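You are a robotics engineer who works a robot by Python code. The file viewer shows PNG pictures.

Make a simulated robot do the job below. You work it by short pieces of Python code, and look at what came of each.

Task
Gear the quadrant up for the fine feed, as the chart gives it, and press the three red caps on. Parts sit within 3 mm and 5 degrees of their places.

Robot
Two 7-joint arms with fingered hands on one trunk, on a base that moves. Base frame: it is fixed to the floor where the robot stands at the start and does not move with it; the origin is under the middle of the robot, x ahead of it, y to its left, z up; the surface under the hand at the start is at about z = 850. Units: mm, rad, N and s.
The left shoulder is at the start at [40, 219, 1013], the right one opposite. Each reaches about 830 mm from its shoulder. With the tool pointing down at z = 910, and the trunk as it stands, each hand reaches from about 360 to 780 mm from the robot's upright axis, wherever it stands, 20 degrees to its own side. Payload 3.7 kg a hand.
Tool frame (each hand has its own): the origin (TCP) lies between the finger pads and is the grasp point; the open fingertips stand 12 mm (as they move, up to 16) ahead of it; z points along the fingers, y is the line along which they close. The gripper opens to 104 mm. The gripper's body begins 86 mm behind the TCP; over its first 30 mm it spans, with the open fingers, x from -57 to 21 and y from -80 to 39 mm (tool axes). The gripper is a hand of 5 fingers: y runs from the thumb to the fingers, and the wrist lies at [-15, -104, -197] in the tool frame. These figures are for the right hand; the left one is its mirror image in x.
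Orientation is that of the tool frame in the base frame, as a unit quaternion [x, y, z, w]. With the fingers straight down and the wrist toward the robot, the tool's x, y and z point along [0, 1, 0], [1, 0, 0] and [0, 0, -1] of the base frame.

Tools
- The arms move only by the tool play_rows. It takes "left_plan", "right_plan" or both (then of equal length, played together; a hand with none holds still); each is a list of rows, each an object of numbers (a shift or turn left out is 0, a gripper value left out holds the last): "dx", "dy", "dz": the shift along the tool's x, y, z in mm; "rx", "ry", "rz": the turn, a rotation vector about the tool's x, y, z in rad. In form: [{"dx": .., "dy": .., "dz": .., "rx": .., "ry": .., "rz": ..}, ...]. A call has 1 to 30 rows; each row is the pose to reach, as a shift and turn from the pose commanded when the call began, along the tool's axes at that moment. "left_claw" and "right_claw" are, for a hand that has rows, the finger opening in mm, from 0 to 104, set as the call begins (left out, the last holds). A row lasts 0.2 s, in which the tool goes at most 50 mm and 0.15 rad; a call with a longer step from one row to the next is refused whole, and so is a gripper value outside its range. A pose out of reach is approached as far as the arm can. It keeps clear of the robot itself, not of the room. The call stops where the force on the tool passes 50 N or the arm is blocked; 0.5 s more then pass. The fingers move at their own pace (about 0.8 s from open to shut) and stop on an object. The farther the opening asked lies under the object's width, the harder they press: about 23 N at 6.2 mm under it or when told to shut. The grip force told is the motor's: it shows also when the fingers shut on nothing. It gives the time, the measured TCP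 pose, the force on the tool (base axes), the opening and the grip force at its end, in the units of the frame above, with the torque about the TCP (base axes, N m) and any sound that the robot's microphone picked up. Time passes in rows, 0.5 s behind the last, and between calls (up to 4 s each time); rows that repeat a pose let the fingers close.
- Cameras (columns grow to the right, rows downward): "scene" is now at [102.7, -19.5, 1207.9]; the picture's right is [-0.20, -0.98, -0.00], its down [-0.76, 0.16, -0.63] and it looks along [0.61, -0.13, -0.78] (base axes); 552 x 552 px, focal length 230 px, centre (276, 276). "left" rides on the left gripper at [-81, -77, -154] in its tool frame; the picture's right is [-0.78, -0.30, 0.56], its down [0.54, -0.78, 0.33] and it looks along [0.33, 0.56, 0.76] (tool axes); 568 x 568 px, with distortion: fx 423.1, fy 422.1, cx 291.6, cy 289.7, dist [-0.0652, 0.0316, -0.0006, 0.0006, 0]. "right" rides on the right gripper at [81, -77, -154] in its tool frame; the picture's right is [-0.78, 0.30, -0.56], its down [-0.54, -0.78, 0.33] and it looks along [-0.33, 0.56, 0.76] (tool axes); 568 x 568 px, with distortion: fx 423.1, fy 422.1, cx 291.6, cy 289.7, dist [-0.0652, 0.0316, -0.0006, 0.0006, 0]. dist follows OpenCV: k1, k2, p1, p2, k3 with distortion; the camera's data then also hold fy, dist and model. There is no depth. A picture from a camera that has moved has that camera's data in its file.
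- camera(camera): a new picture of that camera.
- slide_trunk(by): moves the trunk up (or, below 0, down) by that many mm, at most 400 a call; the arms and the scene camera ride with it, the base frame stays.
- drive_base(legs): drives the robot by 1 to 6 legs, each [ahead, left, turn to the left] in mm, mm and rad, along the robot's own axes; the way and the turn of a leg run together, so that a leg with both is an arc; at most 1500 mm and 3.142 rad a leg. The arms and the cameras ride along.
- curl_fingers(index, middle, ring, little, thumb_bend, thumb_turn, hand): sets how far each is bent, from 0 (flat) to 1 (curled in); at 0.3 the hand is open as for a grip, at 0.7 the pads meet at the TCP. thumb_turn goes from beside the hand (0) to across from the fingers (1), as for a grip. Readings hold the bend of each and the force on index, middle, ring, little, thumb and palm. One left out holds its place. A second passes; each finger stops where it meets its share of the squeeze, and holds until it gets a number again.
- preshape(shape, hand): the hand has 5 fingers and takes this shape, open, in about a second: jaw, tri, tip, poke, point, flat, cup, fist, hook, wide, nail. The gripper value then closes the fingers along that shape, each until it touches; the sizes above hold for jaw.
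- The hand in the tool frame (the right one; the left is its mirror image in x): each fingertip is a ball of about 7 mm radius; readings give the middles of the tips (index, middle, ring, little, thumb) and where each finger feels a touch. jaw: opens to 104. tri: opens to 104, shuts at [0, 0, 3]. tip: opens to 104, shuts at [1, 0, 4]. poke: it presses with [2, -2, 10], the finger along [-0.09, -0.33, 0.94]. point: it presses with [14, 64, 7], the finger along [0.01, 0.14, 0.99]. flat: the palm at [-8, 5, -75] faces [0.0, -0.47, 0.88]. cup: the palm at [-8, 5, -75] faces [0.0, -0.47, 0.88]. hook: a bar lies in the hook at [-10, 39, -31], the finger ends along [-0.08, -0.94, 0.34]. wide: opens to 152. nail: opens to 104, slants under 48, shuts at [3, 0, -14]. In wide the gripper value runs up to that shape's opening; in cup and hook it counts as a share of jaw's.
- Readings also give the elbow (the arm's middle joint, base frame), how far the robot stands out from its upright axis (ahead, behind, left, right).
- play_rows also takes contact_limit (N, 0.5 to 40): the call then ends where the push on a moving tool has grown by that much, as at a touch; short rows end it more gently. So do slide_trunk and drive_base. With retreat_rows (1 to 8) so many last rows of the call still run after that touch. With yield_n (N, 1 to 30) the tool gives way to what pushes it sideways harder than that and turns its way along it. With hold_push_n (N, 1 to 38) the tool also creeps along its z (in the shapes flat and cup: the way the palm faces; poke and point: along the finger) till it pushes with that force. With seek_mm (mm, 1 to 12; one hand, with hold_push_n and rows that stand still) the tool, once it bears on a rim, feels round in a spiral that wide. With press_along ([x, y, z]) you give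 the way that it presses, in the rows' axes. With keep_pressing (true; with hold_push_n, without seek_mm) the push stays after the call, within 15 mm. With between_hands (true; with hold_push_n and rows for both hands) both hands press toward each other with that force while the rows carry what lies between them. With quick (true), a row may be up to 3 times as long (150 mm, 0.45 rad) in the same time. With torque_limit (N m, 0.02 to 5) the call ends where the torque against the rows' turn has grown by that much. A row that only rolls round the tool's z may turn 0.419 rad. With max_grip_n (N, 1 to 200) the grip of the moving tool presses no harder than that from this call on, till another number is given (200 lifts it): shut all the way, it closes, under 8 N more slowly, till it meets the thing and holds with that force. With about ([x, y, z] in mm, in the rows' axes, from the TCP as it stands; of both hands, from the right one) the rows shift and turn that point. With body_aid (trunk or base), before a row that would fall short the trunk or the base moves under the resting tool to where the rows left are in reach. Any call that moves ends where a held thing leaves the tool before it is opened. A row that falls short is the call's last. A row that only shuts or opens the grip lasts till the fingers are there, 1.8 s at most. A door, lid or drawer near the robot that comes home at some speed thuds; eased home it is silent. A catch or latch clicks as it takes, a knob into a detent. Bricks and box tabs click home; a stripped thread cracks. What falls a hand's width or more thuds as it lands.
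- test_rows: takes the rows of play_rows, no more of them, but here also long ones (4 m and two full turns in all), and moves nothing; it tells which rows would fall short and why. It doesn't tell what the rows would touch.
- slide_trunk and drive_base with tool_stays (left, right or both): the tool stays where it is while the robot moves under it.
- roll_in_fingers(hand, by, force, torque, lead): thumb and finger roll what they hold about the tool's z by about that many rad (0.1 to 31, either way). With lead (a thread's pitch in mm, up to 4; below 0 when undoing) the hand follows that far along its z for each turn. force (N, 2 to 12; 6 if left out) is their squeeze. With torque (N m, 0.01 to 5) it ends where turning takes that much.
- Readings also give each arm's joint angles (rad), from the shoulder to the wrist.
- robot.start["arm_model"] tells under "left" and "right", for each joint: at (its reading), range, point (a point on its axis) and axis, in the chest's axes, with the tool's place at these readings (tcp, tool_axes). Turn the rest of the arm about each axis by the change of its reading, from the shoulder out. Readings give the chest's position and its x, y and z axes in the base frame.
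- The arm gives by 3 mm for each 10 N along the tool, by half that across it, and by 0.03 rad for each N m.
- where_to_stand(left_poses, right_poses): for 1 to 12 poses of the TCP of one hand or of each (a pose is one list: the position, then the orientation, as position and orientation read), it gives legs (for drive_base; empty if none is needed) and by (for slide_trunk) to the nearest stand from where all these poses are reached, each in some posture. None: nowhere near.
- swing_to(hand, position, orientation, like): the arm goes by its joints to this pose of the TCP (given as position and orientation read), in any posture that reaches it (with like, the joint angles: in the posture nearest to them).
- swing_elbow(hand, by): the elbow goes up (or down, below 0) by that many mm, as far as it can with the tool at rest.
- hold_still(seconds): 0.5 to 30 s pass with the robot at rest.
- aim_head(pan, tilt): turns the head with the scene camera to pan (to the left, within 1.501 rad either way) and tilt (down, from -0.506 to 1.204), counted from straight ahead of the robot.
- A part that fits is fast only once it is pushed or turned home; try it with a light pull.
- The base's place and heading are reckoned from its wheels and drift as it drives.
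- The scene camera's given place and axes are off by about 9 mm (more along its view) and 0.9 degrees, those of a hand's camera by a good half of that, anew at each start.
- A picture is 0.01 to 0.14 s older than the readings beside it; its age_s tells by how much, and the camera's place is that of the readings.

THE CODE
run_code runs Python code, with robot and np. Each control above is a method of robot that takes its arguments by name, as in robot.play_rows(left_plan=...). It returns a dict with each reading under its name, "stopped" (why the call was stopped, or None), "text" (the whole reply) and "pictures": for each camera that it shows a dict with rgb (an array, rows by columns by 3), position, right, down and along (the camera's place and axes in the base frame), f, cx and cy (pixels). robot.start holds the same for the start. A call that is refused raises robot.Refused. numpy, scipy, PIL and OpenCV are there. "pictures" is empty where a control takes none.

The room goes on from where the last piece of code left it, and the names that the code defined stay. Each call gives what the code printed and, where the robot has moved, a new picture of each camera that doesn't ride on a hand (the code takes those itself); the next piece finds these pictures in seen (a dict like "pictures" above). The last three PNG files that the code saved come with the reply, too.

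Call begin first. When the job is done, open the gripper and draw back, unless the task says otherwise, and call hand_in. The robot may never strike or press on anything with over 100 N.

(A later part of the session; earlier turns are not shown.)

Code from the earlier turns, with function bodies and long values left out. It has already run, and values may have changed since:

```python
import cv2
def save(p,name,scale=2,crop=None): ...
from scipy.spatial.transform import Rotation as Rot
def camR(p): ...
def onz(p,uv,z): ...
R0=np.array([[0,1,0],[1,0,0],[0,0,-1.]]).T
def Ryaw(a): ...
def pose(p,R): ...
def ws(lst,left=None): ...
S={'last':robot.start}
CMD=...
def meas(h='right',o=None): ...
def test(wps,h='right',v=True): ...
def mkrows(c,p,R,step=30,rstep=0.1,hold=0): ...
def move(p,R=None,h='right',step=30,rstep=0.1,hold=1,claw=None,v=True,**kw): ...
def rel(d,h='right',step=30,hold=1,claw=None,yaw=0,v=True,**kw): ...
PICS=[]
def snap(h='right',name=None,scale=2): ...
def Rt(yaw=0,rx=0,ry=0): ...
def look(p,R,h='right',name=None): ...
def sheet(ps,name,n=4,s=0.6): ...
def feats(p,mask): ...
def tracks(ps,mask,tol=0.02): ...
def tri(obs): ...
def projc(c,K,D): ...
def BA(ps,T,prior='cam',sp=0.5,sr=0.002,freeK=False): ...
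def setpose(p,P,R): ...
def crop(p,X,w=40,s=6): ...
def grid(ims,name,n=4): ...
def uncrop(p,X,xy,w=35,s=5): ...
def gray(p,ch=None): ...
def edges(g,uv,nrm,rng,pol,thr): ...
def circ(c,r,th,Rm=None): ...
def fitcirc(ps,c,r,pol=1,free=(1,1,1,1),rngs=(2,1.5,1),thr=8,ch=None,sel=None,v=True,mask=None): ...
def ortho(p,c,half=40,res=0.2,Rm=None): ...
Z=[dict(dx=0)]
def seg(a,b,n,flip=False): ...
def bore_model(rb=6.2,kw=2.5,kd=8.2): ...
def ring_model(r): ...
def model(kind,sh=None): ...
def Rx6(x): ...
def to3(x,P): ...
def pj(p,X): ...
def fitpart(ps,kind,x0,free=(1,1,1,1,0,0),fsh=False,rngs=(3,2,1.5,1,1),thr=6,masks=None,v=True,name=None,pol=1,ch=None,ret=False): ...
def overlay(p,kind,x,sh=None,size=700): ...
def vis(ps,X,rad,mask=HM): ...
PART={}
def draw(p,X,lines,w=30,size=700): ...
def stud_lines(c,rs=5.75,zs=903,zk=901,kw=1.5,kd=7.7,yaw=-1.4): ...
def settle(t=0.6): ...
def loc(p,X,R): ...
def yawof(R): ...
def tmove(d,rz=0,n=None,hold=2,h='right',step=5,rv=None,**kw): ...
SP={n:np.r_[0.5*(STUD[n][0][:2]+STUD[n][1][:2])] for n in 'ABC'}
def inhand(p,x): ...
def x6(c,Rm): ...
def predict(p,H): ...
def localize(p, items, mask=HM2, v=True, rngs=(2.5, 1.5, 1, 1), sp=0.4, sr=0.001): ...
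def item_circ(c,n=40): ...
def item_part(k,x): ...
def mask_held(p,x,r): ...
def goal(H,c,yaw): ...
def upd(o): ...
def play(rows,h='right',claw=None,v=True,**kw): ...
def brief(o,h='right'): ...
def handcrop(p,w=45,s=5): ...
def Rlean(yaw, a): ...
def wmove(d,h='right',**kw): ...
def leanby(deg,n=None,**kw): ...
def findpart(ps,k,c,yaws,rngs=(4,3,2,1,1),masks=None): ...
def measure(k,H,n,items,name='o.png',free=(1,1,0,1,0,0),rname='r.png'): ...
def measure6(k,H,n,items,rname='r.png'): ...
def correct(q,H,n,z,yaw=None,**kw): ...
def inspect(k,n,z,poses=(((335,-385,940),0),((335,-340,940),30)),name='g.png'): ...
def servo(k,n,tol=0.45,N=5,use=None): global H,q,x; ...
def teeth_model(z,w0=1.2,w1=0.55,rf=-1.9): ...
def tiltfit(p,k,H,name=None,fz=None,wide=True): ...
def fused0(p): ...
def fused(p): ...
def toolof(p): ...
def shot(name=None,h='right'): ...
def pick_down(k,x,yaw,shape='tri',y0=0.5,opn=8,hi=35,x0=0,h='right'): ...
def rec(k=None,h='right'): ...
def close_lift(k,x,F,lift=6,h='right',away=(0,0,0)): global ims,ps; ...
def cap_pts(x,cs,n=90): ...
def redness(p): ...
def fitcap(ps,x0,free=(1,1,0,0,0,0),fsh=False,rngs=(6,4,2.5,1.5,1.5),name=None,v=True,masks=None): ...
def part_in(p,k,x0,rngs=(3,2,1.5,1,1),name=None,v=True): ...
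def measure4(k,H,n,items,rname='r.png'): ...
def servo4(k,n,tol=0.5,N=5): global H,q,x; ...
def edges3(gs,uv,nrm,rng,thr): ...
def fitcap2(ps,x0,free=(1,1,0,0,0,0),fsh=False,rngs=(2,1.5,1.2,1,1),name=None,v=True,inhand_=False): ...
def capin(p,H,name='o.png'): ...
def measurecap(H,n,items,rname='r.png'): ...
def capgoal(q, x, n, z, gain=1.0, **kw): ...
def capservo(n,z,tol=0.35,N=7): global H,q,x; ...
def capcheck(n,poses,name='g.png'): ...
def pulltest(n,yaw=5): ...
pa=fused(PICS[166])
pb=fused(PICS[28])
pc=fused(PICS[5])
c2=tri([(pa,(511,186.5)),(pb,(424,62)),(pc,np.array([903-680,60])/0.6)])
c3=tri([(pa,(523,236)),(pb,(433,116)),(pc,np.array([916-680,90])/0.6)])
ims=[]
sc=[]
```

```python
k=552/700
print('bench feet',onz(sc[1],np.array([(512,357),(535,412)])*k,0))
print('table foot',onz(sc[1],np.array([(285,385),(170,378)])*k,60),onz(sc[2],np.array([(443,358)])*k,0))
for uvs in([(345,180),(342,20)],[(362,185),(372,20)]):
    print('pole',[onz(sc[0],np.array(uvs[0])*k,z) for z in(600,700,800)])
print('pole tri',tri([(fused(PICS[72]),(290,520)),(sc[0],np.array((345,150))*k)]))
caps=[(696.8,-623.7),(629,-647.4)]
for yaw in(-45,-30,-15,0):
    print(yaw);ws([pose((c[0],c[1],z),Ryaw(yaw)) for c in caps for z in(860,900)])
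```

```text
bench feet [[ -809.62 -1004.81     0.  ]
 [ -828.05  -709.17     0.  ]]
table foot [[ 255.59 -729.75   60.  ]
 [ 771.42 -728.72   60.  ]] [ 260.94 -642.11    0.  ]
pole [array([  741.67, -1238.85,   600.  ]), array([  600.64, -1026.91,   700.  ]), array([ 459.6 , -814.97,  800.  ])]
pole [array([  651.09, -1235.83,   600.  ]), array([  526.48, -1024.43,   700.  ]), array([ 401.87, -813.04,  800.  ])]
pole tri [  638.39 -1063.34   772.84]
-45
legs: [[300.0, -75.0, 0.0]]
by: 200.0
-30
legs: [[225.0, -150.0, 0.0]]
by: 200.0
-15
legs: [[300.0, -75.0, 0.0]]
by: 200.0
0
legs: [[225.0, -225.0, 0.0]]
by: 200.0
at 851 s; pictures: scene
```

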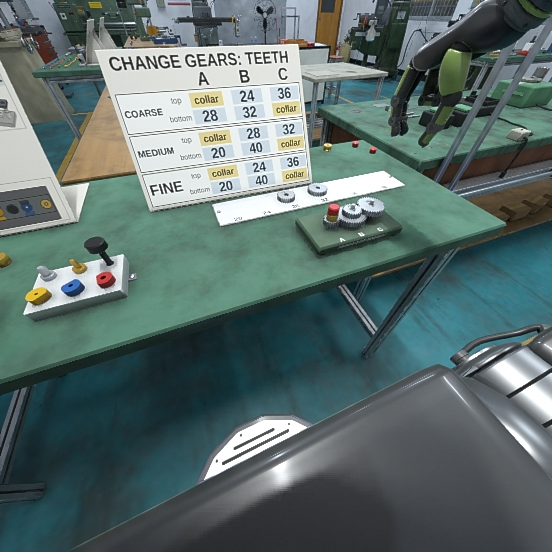

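```python
import inspect
print(robot.start['text'][:1500])
upd(robot.aim_head(pan=-0.6,tilt=0.75));p=snap('scene','s1.png',2)
upd(robot.aim_head(pan=-0.7,tilt=1.2));p=snap('scene','s2.png',2)
```

```text
clock: 0.0
left_position: [457.0, -20.0, 1055.1]
left_orientation: [0.707, 0.707, -0.001, -0.001]
left_ft_force: [-0.1, -0.6, -0.3]
left_wrist_torque: [0.0, 0.01, -0.02]
left_finger_gap: 103.4
left_grasp_force: 0.0
left_shape: jaw
left_bend: [0.3, 0.3, 0.3, 0.3, 0.3, 0.97]
left_finger forces: [0.0, 0.1, 0.0, 0.0, 0.0, 0.1]
left_fingertips: [[-5.3, 57.9, 2.3], [11.3, 58.8, 4.2], [28.1, 60.1, -0.3], [43.4, 57.0, -18.6], [0.1, -59.1, 2.9]]
left_joint angles: [1.939, 0.201, -1.208, 1.613, 1.3, -1.876, 1.321]
left_elbow: [335.0, 264.9, 1132.1]
right_position: [316.8, -368.3, 1078.1]
right_orientation: [0.707, 0.707, 0.001, 0.0]
right_ft_force: [1.0, 0.5, -0.4]
right_wrist_torque: [-0.01, 0.0, 0.01]
right_finger_gap: 103.6
right_grasp_force: 0.0
right_shape: jaw
right_bend: [0.3, 0.3, 0.3, 0.3, 0.3, 0.97]
right_finger forces: [0.0, 0.1, 0.0, 0.0, 0.0, 0.1]
right_fingertips: [[5.5, 57.7, 3.2], [-10.8, 59.5, 4.2], [-28.2, 59.3, 0.5], [-42.7, 57.5, -19.2], [-0.3, -59.0, 1.4]]
right_joint angles: [0.424, 1.857, 0.412, 2.042, 1.901, -1.602, 0.565]
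right_elbow: [16.8, -521.3, 1111.4]
trunk travel left (down, up): [-250.0, 221.0]
robot x, y, heading: [-1.1, -3.8, 0.001]
stands out: [533.0, 419.0, 328.0, 597.0]
chest position: [0.4, -2.5, 1011.7]
chest axes: [[1.0, 0.0, -0.0005], [0.0, 1.0, 0.0018], [0.0005, -0.0018, 1.0]]
head pan, tilt: [-0.206, 0.894]
pic 237 scene [  -5.   -52.  1164.6]
pic 238 scene [ -34.8  -39.  1129.8]
at 853 s; pictures: scene, s1.png, s2.png
```

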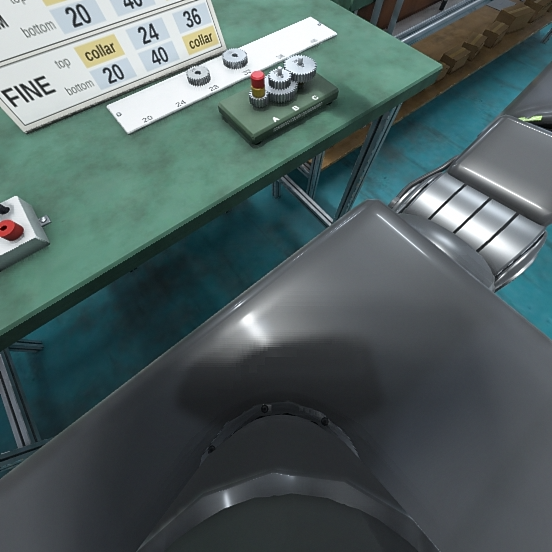

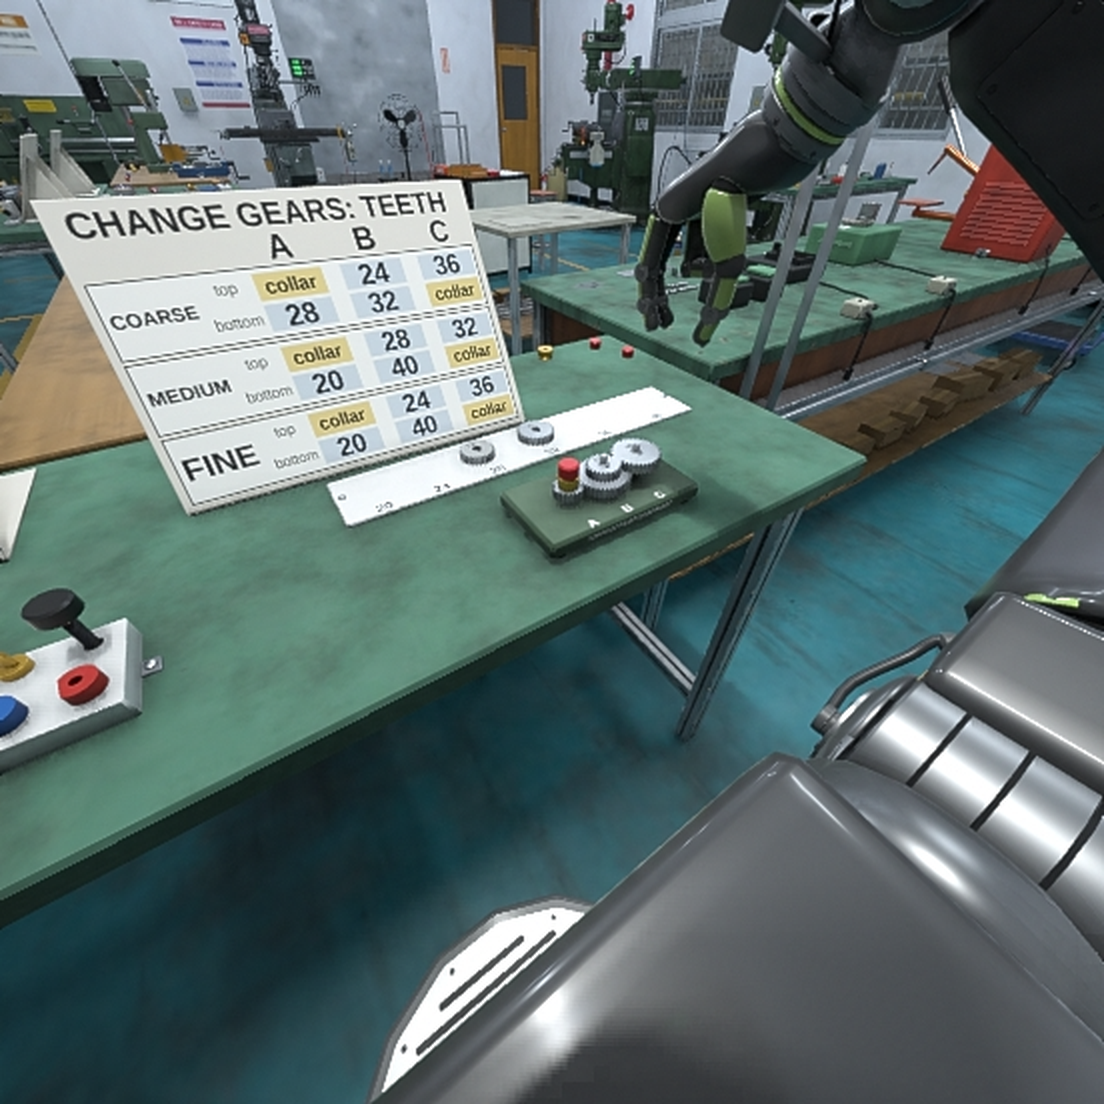

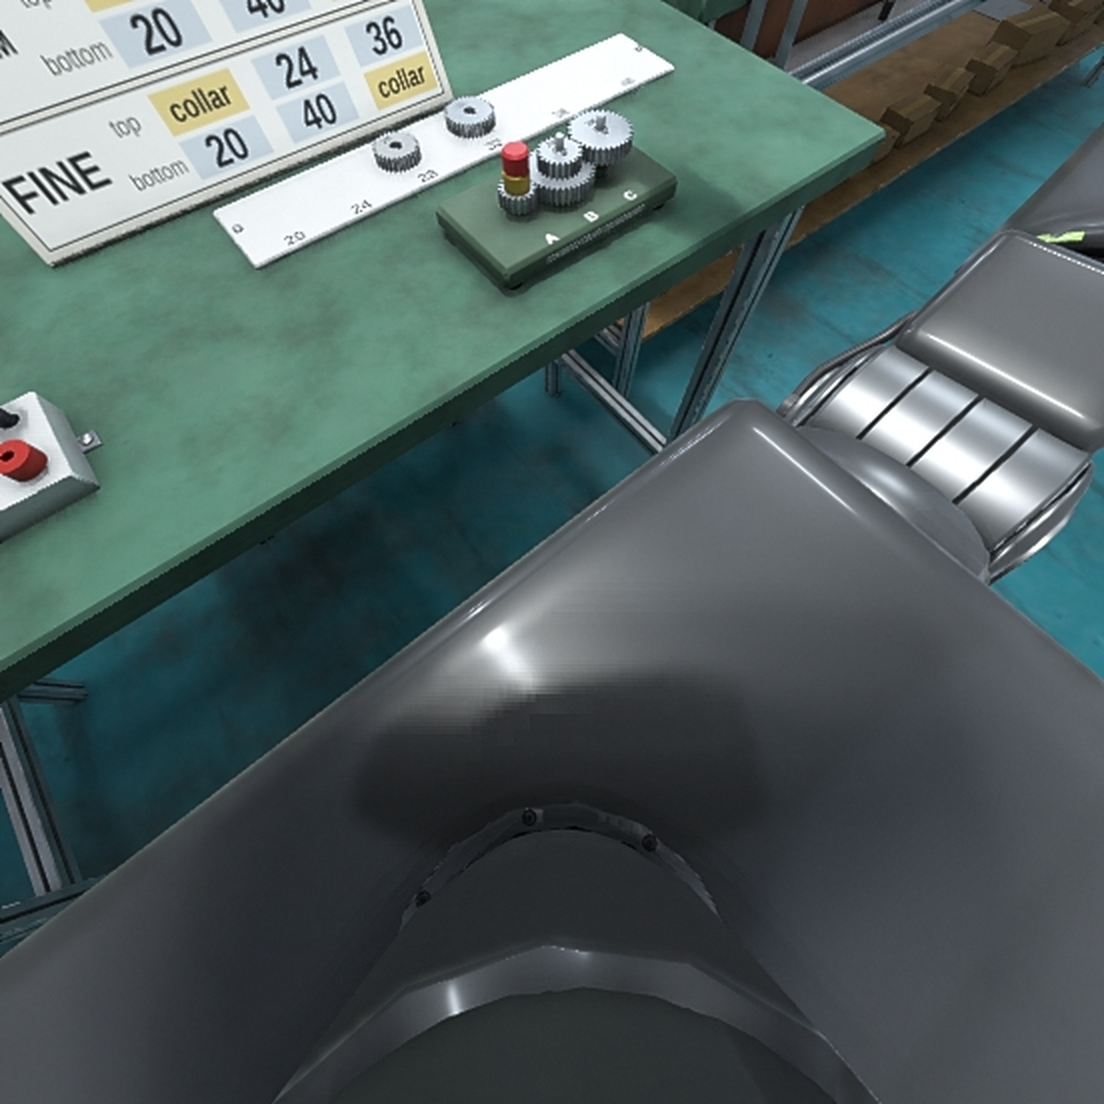

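```python
p=PICS[237]
for uv in [(685,738),(690,690),(612,605)]:
    print('leg',uv,[onz(p,np.array(uv)/2,z).round(0) for z in (0,100,150)])
for uv in [(590,903),(560,897),(490,915),(420,980),(375,1090)]:
    print('base',uv,[onz(p,np.array(uv)/2,z).round(0) for z in (100,200,300)])
CAPS=[np.array([696.8,-623.7]),np.array([629.0,-647.4])]
def equiv(P,R,st,dz):
    bx,by,hd=S['last']['robot x, y, heading']
    Rc=Rot.from_euler('z',st[2],degrees=True).as_matrix();Rn=Rot.from_euler('z',hd).as_matrix()
    Q=Rn@Rc.T
    return Q@(np.array(P,float)-[st[0],st[1],0])+[bx,by,-dz],Q@R
CMD['right']=meas('right')
for st in [(0,-250,0),(0,-330,0),(0,-250,15),(0,-200,25),(-30,-250,20)]:
  for dz in (60,):
    for yaw in (-20,0):
        wp=[equiv(np.r_[CAPS[0],z],Ryaw(yaw),st,dz) for z in (920,857)]
        o=test(wp,v=False);print(st,dz,yaw,o['text'][:400].replace('\n',' | '))
```

```text
leg (685, 738) [array([ 248., -641.,    0.]), array([ 226., -591.,  100.]), array([ 216., -565.,  150.])]
leg (690, 690) [array([ 338., -754.,    0.]), array([ 308., -694.,  100.]), array([ 293., -664.,  150.])]
leg (612, 605) [array([ 701., -774.,    0.]), array([ 640., -712.,  100.]), array([ 610., -681.,  150.])]
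base (590, 903) [array([ 104., -212.,  100.]), array([  94., -197.,  200.]), array([  84., -182.,  300.])]
base (560, 897) [array([ 143., -171.,  100.]), array([ 129., -160.,  200.]), array([ 115., -149.,  300.])]
base (490, 915) [array([194., -49., 100.]), array([175., -50., 200.]), array([156., -50., 300.])]
base (420, 980) [array([183.,  91., 100.]), array([166.,  78., 200.]), array([148.,  64., 300.])]
base (375, 1090) [array([107., 195., 100.]), array([ 96., 171., 200.]), array([ 86., 148., 300.])]
(0, -250, 0) 60 -20 right hand would fall short: row 1, 2 (row 1: joint 1, 2 at its end (1 is at the shoulder); short by 4.0 mm and 0.0 rad; another posture of the arm reaches the last pose; with body_aid the robot looks for a place from which the rows are in reach) | right fingertips at the last pose, as now bent (base frame): [[623.0, -371.0, 794.0], [617.0, -388.0, 794.0], [581.0, -393.0, 854.0], [576.0, -403.0, 860
(0, -250, 0) 60 0 right hand would fall short: row 2 (row 2: joint 1, 2 at its end (1 is at the shoulder); short by 42.0 mm and 0.0 rad; another posture of the arm reaches the last pose; with body_aid the robot looks for a place from which the rows are in reach) | right fingertips at the last pose, as now bent (base frame): [[621.0, -362.0, 794.0], [621.0, -380.0, 794.0], [589.0, -396.0, 854.0], [588.0, -407.0, 860.0
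(0, -330, 0) 60 -20 right hand would fall short: row 1, 2 (row 1: joint 1, 2 at its end (1 is at the shoulder); short by 23.0 mm and 0.017 rad; another posture of the arm reaches the last pose; with body_aid the robot looks for a place from which the rows are in reach) | right fingertips at the last pose, as now bent (base frame): [[622.0, -291.0, 794.0], [616.0, -308.0, 794.0], [581.0, -313.0, 854.0], [576.0, -323.0, 
(0, -330, 0) 60 0 right hand would fall short: row 1, 2 (row 1: joint 1, 2 at its end (1 is at the shoulder); short by 11.0 mm and 0.0 rad; another posture of the arm reaches the last pose; with body_aid the robot looks for a place from which the rows are in reach) | right fingertips at the last pose, as now bent (base frame): [[621.0, -282.0, 794.0], [621.0, -300.0, 794.0], [589.0, -316.0, 854.0], [588.0, -327.0, 86
(0, -250, 15) 60 -20 every row is in reach | right fingertips at the last pose, as now bent (base frame): [[502.0, -546.0, 793.0], [492.0, -561.0, 793.0], [457.0, -556.0, 853.0], [449.0, -565.0, 859.0], [455.0, -525.0, 794.0]]
(0, -250, 15) 60 0 every row is in reach | right fingertips at the last pose, as now bent (base frame): [[503.0, -537.0, 793.0], [498.0, -554.0, 793.0], [463.0, -562.0, 853.0], [460.0, -572.0, 859.0], [451.0, -533.0, 794.0]]
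(0, -200, 25) 60 -20 every row is in reach | right fingertips at the last pose, as now bent (base frame): [[377.0, -688.0, 792.0], [365.0, -701.0, 792.0], [331.0, -690.0, 852.0], [322.0, -697.0, 858.0], [335.0, -659.0, 793.0]]
(0, -200, 25) 60 0 every row is in reach | right fingertips at the last pose, as now bent (base frame): [[380.0, -679.0, 792.0], [372.0, -696.0, 792.0], [336.0, -697.0, 852.0], [331.0, -707.0, 858.0], [330.0, -666.0, 793.0]]
(-30, -250, 20) 60 -20 every row is in reach | right fingertips at the last pose, as now bent (base frame): [[481.0, -607.0, 793.0], [469.0, -621.0, 793.0], [434.0, -613.0, 853.0], [426.0, -621.0, 859.0], [436.0, -581.0, 794.0]]
(-30, -250, 20) 60 0 every row is in reach | right fingertips at the last pose, as now bent (base frame): [[482.0, -598.0, 793.0], [476.0, -615.0, 793.0], [441.0, -619.0, 853.0], [436.0, -629.0, 859.0], [431.0, -589.0, 794.0]]
at 853 s; pictures: scene
```

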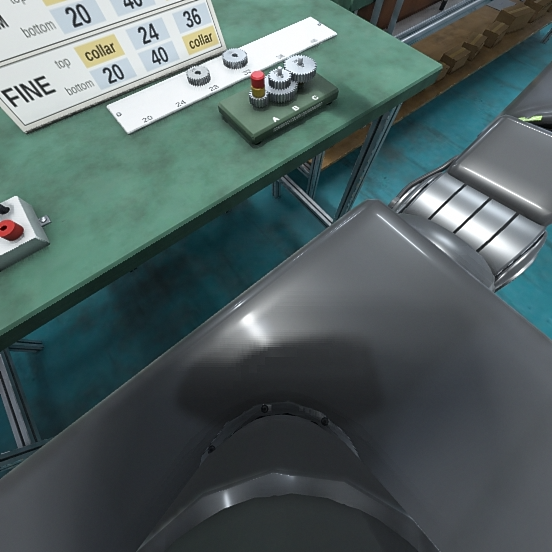

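```python
for st in [(-20,-250,15),(-20,-250,20),(-40,-250,20)]:
  for dz in (60,100):
    for yaw in (-20,0):
        wp=[equiv(np.r_[P,z],Ryaw(yaw),st,dz) for P,z in ((CAPS[0],930),(CAPS[0]+[20,-10],850),(CAPS[1],850),((480,-600),880),((340,-540),880),((340,-540),850))]
        o=test(wp,v=False);print(st,dz,yaw,o['text'].split('\n')[0][:300])
o=upd(robot.slide_trunk(by=80));brief(o);print(o['chest position'],o['left_position'])
o=upd(robot.drive_base(legs=[[0,-250,0]]));brief(o);print(o['robot x, y, heading'],o['left_position'],o['stands out'])
upd(robot.aim_head(pan=-0.5,tilt=0.85));p=snap('scene','s1.png',2)
```

```text
(-20, -250, 15) 60 -20 right hand would fall short: row 5, 6 (row 5: joint 4 at its end (1 is at the shoulder); short by 43.0 mm and 0.0 rad; the last pose is in reach with the trunk moved by -150.0 mm; with body_aid the robot looks for a place from which the rows are in reach)
(-20, -250, 15) 60 0 right hand would fall short: row 5, 6 (row 5: joint 4 at its end (1 is at the shoulder); short by 28.0 mm and 0.0 rad; the last pose is in reach with the trunk moved by -100.0 mm; with body_aid the robot looks for a place from which the rows are in reach)
(-20, -250, 15) 100 -20 right hand would fall short: row 5, 6 (row 5: joint 4 at its end (1 is at the shoulder); short by 50.0 mm and 0.0 rad; the last pose is in reach with the trunk moved by 150.0 mm; with body_aid the robot looks for a place from which the rows are in reach)
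(-20, -250, 15) 100 0 right hand would fall short: row 5, 6 (row 5: joint 4 at its end (1 is at the shoulder); short by 36.0 mm and 0.0 rad; the last pose is in reach with the trunk moved by -150.0 mm; with body_aid the robot looks for a place from which the rows are in reach)
(-20, -250, 20) 60 -20 right hand would fall short: row 5, 6 (row 5: joint 4 at its end (1 is at the shoulder); short by 54.0 mm and 0.0 rad; the last pose is in reach with the trunk moved by -150.0 mm; with body_aid the robot looks for a place from which the rows are in reach)
(-20, -250, 20) 60 0 right hand would fall short: row 5, 6 (row 5: joint 4 at its end (1 is at the shoulder); short by 37.0 mm and 0.0 rad; the last pose is in reach with the trunk moved by -150.0 mm; with body_aid the robot looks for a place from which the rows are in reach)
(-20, -250, 20) 100 -20 right hand would fall short: row 5, 6 (row 5: joint 4 at its end (1 is at the shoulder); short by 62.0 mm and 0.0 rad; the last pose is in reach with the trunk moved by 150.0 mm; with body_aid the robot looks for a place from which the rows are in reach)
(-20, -250, 20) 100 0 right hand would fall short: row 5, 6 (row 5: joint 4 at its end (1 is at the shoulder); short by 44.0 mm and 0.0 rad; the last pose is in reach with the trunk moved by -150.0 mm; with body_aid the robot looks for a place from which the rows are in reach)
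(-40, -250, 20) 60 -20 right hand would fall short: row 5, 6 (row 5: joint 4 at its end (1 is at the shoulder); short by 37.0 mm and 0.0 rad; the last pose is in reach with the trunk moved by -150.0 mm; with body_aid the robot looks for a place from which the rows are in reach)
(-40, -250, 20) 60 0 right hand would fall short: row 5, 6 (row 5: joint 4 at its end (1 is at the shoulder); short by 20.0 mm and 0.0 rad; the last pose is in reach with the trunk moved by -100.0 mm; with body_aid the robot looks for a place from which the rows are in reach)
(-40, -250, 20) 100 -20 right hand would fall short: row 5, 6 (row 5: joint 4 at its end (1 is at the shoulder); short by 45.0 mm and 0.0 rad; the last pose is in reach with the trunk moved by -150.0 mm; with body_aid the robot looks for a place from which the rows are in reach)
(-40, -250, 20) 100 0 right hand would fall short: row 5, 6 (row 5: joint 4 at its end (1 is at the shoulder); short by 29.0 mm and 0.0 rad; the last pose is in reach with the trunk moved by -150.0 mm; with body_aid the robot looks for a place from which the rows are in reach)
t=854.5 p=[279.5, -379.4, 1119.6] F=[-0.4, 0.2, 1.2] T=[-0.04, -0.03, -0.01] gap=33.9 grip=0.0 ff=[0.0, 0.0, 0.0, 0.0, 0.1, 0.1]
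[-100.2, 0.3, 1035.3] [281.4, 279.8, 1107.3]
t=856.9 p=[280.5, -633.2, 1119.4] F=[-0.1, 0.0, 0.5] T=[0.03, 0.02, -0.03] gap=33.9 grip=0.0 ff=[0.0, 0.1, 0.0, 0.0, 0.0, 0.0]
[-103.0, -250.6, 0.001] [281.6, 27.3, 1107.7] [445.0, 411.0, 567.0, 587.0]
pic 239 scene [  -3.6 -293.  1234.6]
at 858 s; pictures: scene, s1.png
```

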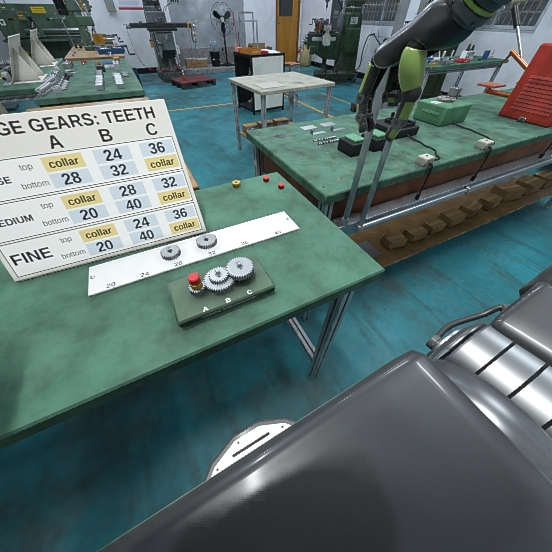

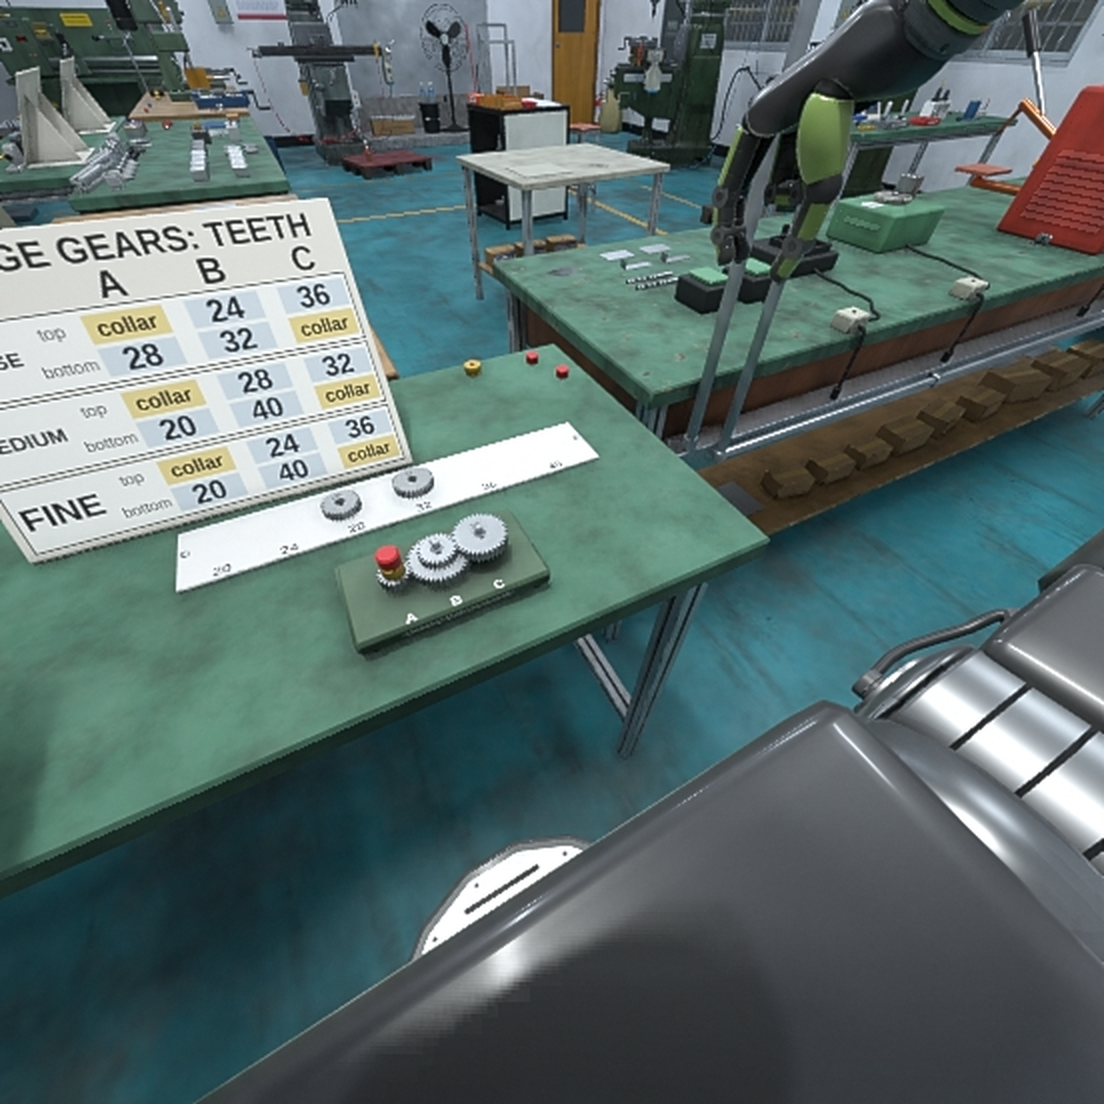

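```python
CMD['right']=meas('right')
for st in [(-30,-250,15),(-40,-250,20),(-60,-250,20),(-70,-250,25)]:
  for dz in (-20,0):
    for yaw in (-10,):
        wp=[equiv(np.r_[P,z],Ryaw(yaw),st,dz) for P,z in (((450,-550),1000),(CAPS[0],930),(CAPS[0]+[20,-10],850),(CAPS[1],850),((455,-510),890),((455,-510),856),((455,-440),856))]
        o=test(wp,v=False);print(st,dz,yaw,o['text'].split('\n')[0][:300])
```

```text
(-30, -250, 15) -20 -10 every row is in reach
(-30, -250, 15) 0 -10 every row is in reach
(-40, -250, 20) -20 -10 every row is in reach
(-40, -250, 20) 0 -10 every row is in reach
(-60, -250, 20) -20 -10 every row is in reach
(-60, -250, 20) 0 -10 every row is in reach
(-70, -250, 25) -20 -10 every row is in reach
(-70, -250, 25) 0 -10 every row is in reach
at 858 s; pictures: scene
```

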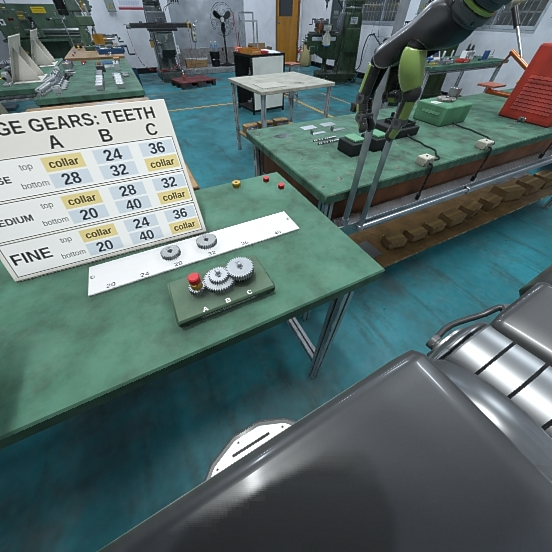

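```python
o=upd(robot.drive_base(legs=[[58,0,0],[0,0,0.314]]));brief(o);print(o['robot x, y, heading'],o['left_position'],o['stands out'])
upd(robot.aim_head(pan=-0.8,tilt=0.7))
CMD['right']=meas('right')
test([(np.array([600,-620,960.]),Ryaw(-10)),(np.r_[CAPS[1],920],Ryaw(-10))])
o=move([600,-620,960.],Ryaw(-10));print(o['right_elbow'],o['right_joint angles'])
p=shot('r.png');snap('scene','s1.png',2);
```

```text
t=860.2 p=[438.0, -498.0, 1120.4] F=[0.4, 0.3, 0.6] T=[0.01, 0.01, 0.04] gap=33.9 grip=0.1 ff=[0.0, 0.1, 0.0, 0.1, 0.0, 0.0]
[-38.6, -250.1, 0.31] [238.6, 130.9, 1108.8] [445.0, 410.0, 568.0, 587.0]
every row is in reach
right fingertips at the last pose, as now bent (base frame): [[656.0, -642.0, 915.0], [652.0, -660.0, 915.0], [618.0, -670.0, 975.0], [615.0, -681.0, 982.0], [604.0, -643.0, 916.0]]
t=864.4 p=[601.0, -617.4, 958.5] F=[0.5, 0.1, -0.9] T=[-0.03, 0.04, 0.02] gap=33.9 grip=0.1 ff=[0.1, 0.1, 0.0, 0.1, 0.0, 0.1]
[218.7, -709.4, 1123.0] [-0.503, 1.883, 0.604, 1.491, 1.463, -1.134, 0.641]
pic 240 right [ 536.4 -523.8 1112.8]
pic 241 scene [  63.1 -290.3 1248.1]
at 865 s; pictures: scene, r.png, s1.png
```

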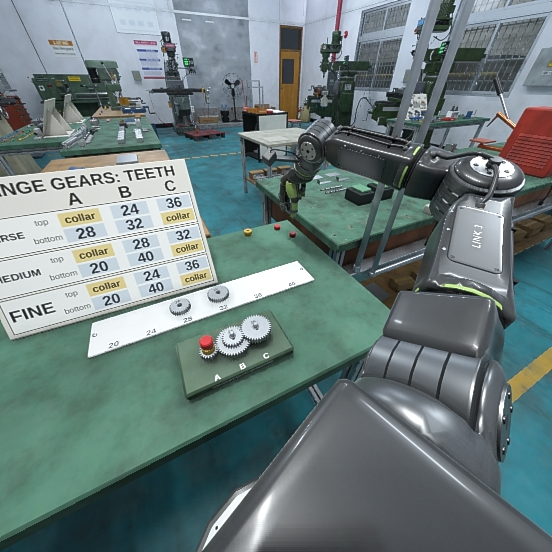

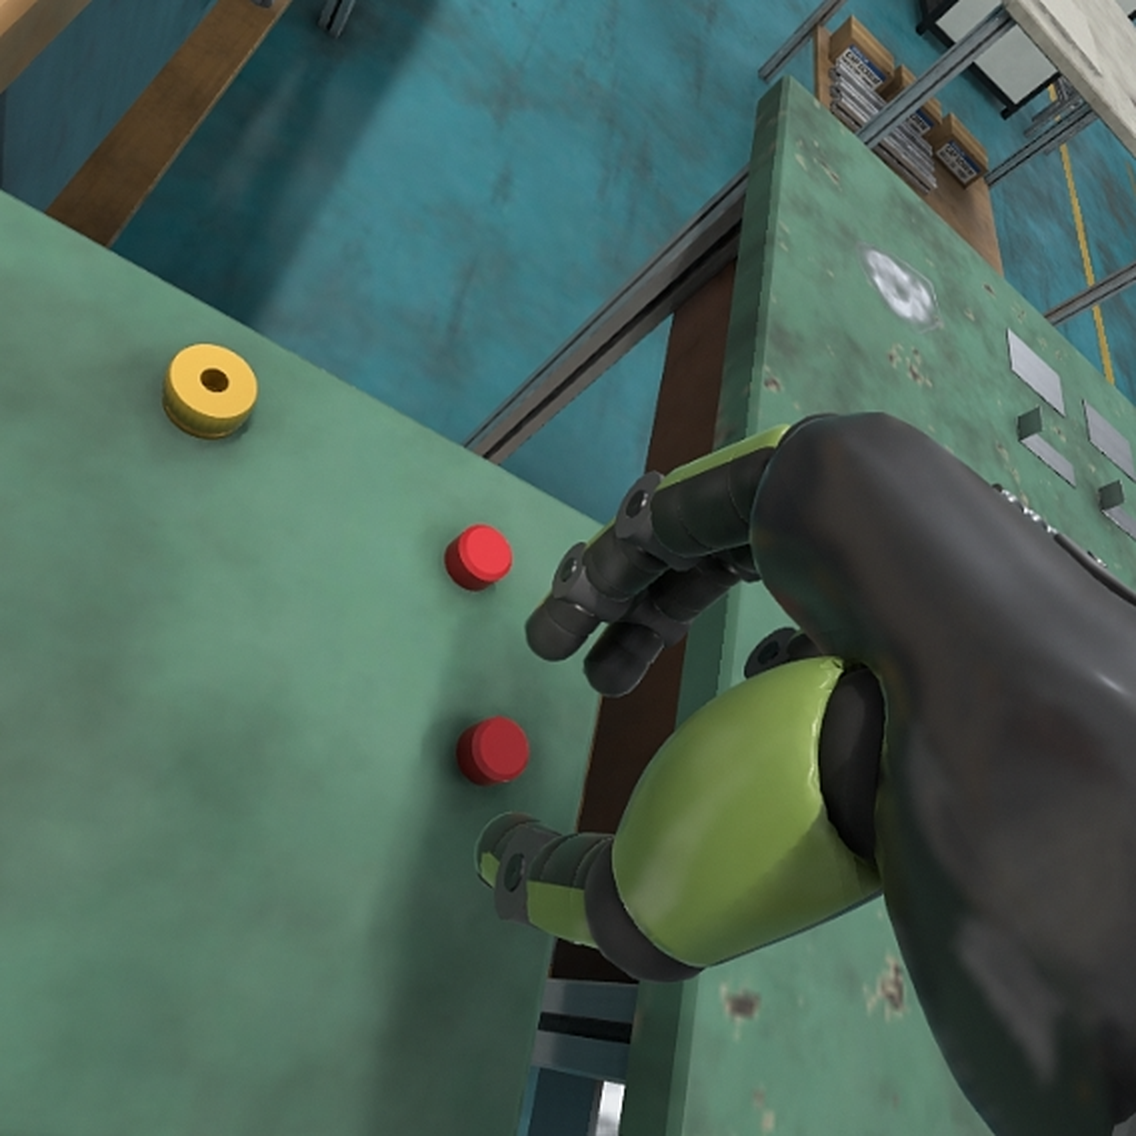

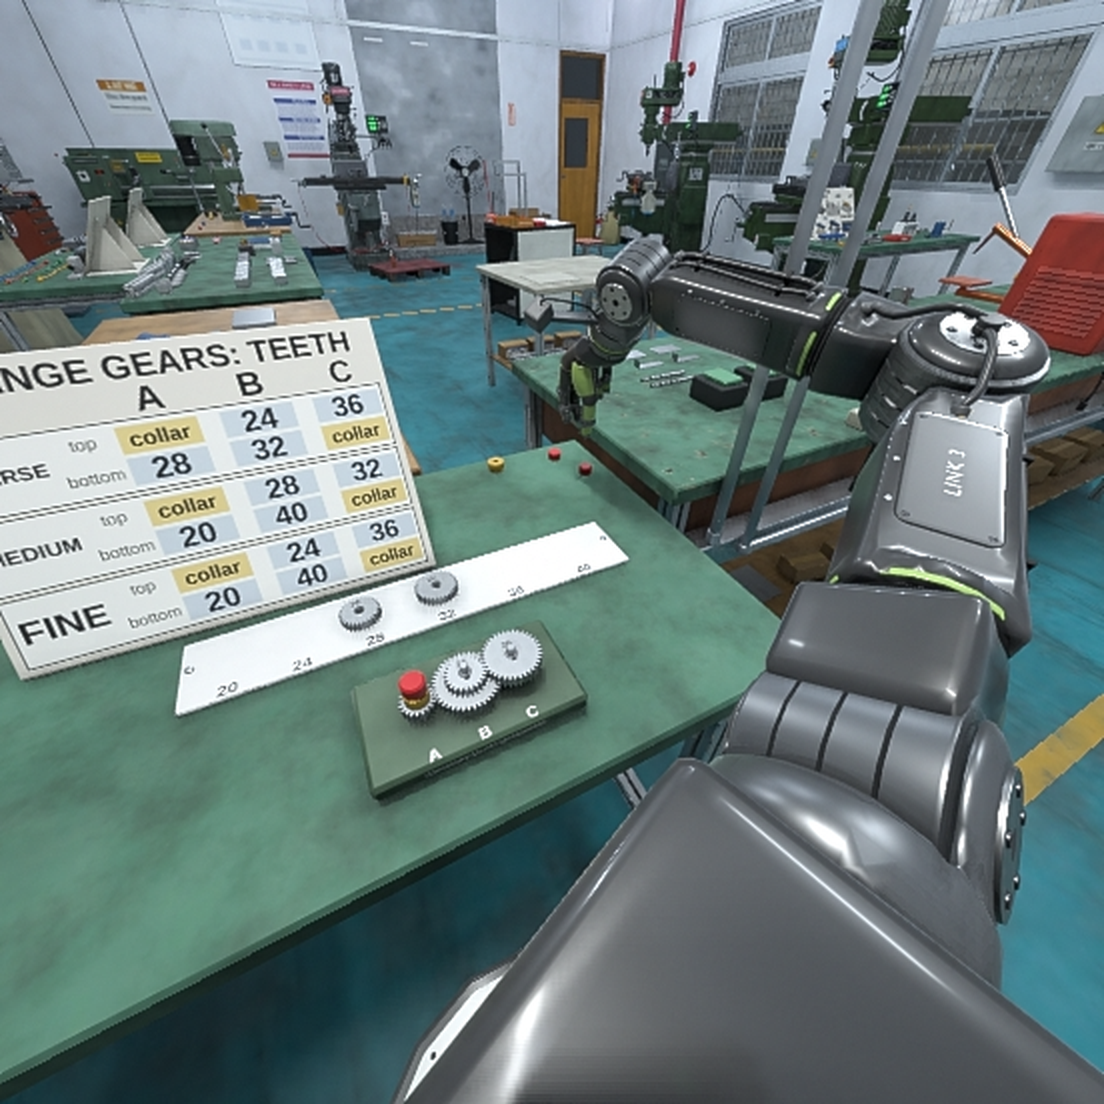

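```python
XC=[]
for uv in [(480,553),(497,747)]:
    c=onz(p,np.array(uv)/2,864.5);print(c)
    x=fitcap([p],np.r_[c,0,0,0]);x=fitcap2([p],x);XC.append(x)
p2=shot() if move([630,-625,930.],Ryaw(-10),v=False) else None
for i in range(2):
    try:
        x=fitcap([p2],XC[i]);x=fitcap([p,p2],x,free=(1,1,1,0,0,0),rngs=(2.5,1.5,1.5))
    except Exception as e: print(e)
save(p2,'r.png',2)
```

```text
[ 691.76 -624.78  864.5 ]
cap [ 694.73 -627.47  864.5     0.      0.      0.  ]  n 102 mad 0.211
cap2 [ 694.53 -627.33  864.5     0.      0.      0.  ]  n 121 mad 0.095
[ 625.61 -648.12  864.5 ]
cap [ 626.56 -650.45  864.5     0.      0.      0.  ]  n 102 mad 0.099
cap2 [ 626.47 -650.28  864.5     0.      0.      0.  ]  n 116 mad 0.098
pic 242 right [ 568.8 -534.1 1086.4]
cap [ 695.45 -628.67  864.5     0.      0.      0.  ]  n 103 mad 0.101
cap [ 696.48 -629.37  862.56    0.      0.      0.  ]  n 185 mad 0.203
cap [ 627.21 -651.52  864.5     0.      0.      0.  ]  n 68 mad 0.099
cap [ 628.07 -652.59  860.47    0.      0.      0.  ]  n 166 mad 0.297
at 867 s; pictures: scene, r.png
```

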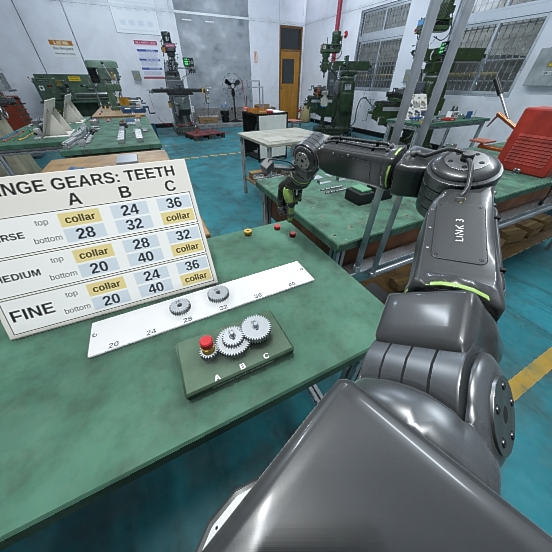

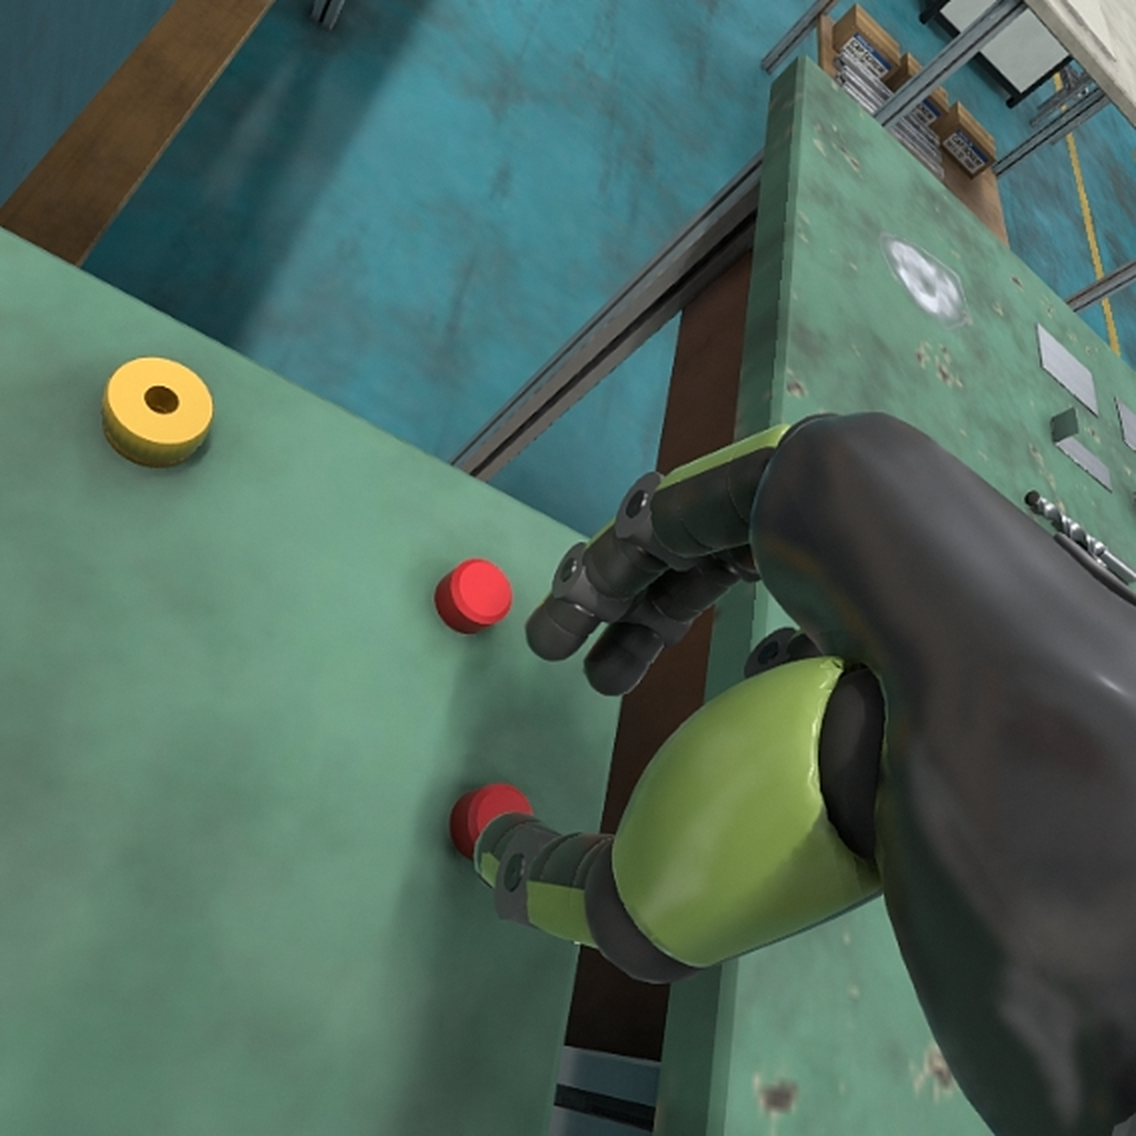

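```python
x=np.r_[627.3,-651.5,864.0,0,0,0]
p,x=pick_down('cap',x,-10,hi=35,x0=0.2)
print(S['last']['right_position'],S['last']['right_fingertips'])
xx=fitcap([p],x,free=(1,1,1,0,0,0),rngs=(2,1.5,1.5));xx=fitcap2([p],xx,free=(1,1,1,0,0,0),name='o.png');print(inhand(p,xx)[0])
save(p,'r.png',2)
```

```text
pic 243 right [ 564.1 -556.1 1035.9]
cap [ 626.8  -651.73  864.      0.      0.      0.  ]  n 105 mad 0.191
in tool [-1.05  0.34 18.57]
pic 244 right [ 563.4 -557.  1018.7]
in tool [0.42 1.05 1.68]
t=874.4 p=[625.2, -652.3, 862.7] F=[0.1, 0.0, 2.1] T=[-0.01, 0.05, -0.02] gap=30.6 grip=0.0 ff=[0.1, 0.0, 0.0, 0.0, 2.1, 0.0]
   right_touch: [None, None, None, None, [4.1, -25.5, 11.8]]
   stopped in row 7 (right hand): the force on the tool changed by as much as was asked; the commanded pose now lies on the row's line, as far along as the tool got
pic 245 right [ 561.7 -556.8 1015.9]
cap [ 626.52 -651.84  864.      0.      0.      0.  ]  n 104 mad 0.298
in tool [ 0.09  1.68 -1.2 ]
[625.1, -652.0, 863.1] [[9.3, 22.0, 3.3], [-8.3, 22.0, 3.7], [-25.0, -6.9, -55.8], [-36.3, -7.5, -61.1], [-0.1, -22.8, 2.9]]
cap [ 625.85 -650.78  866.2     0.      0.      0.  ]  n 95 mad 0.187
cap2 [ 626.14 -651.16  865.08    0.      0.      0.  ]  n 121 mad 0.102
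[ 0.69  1.2  -2.28]
at 875 s; pictures: scene, o.png, r.png
```

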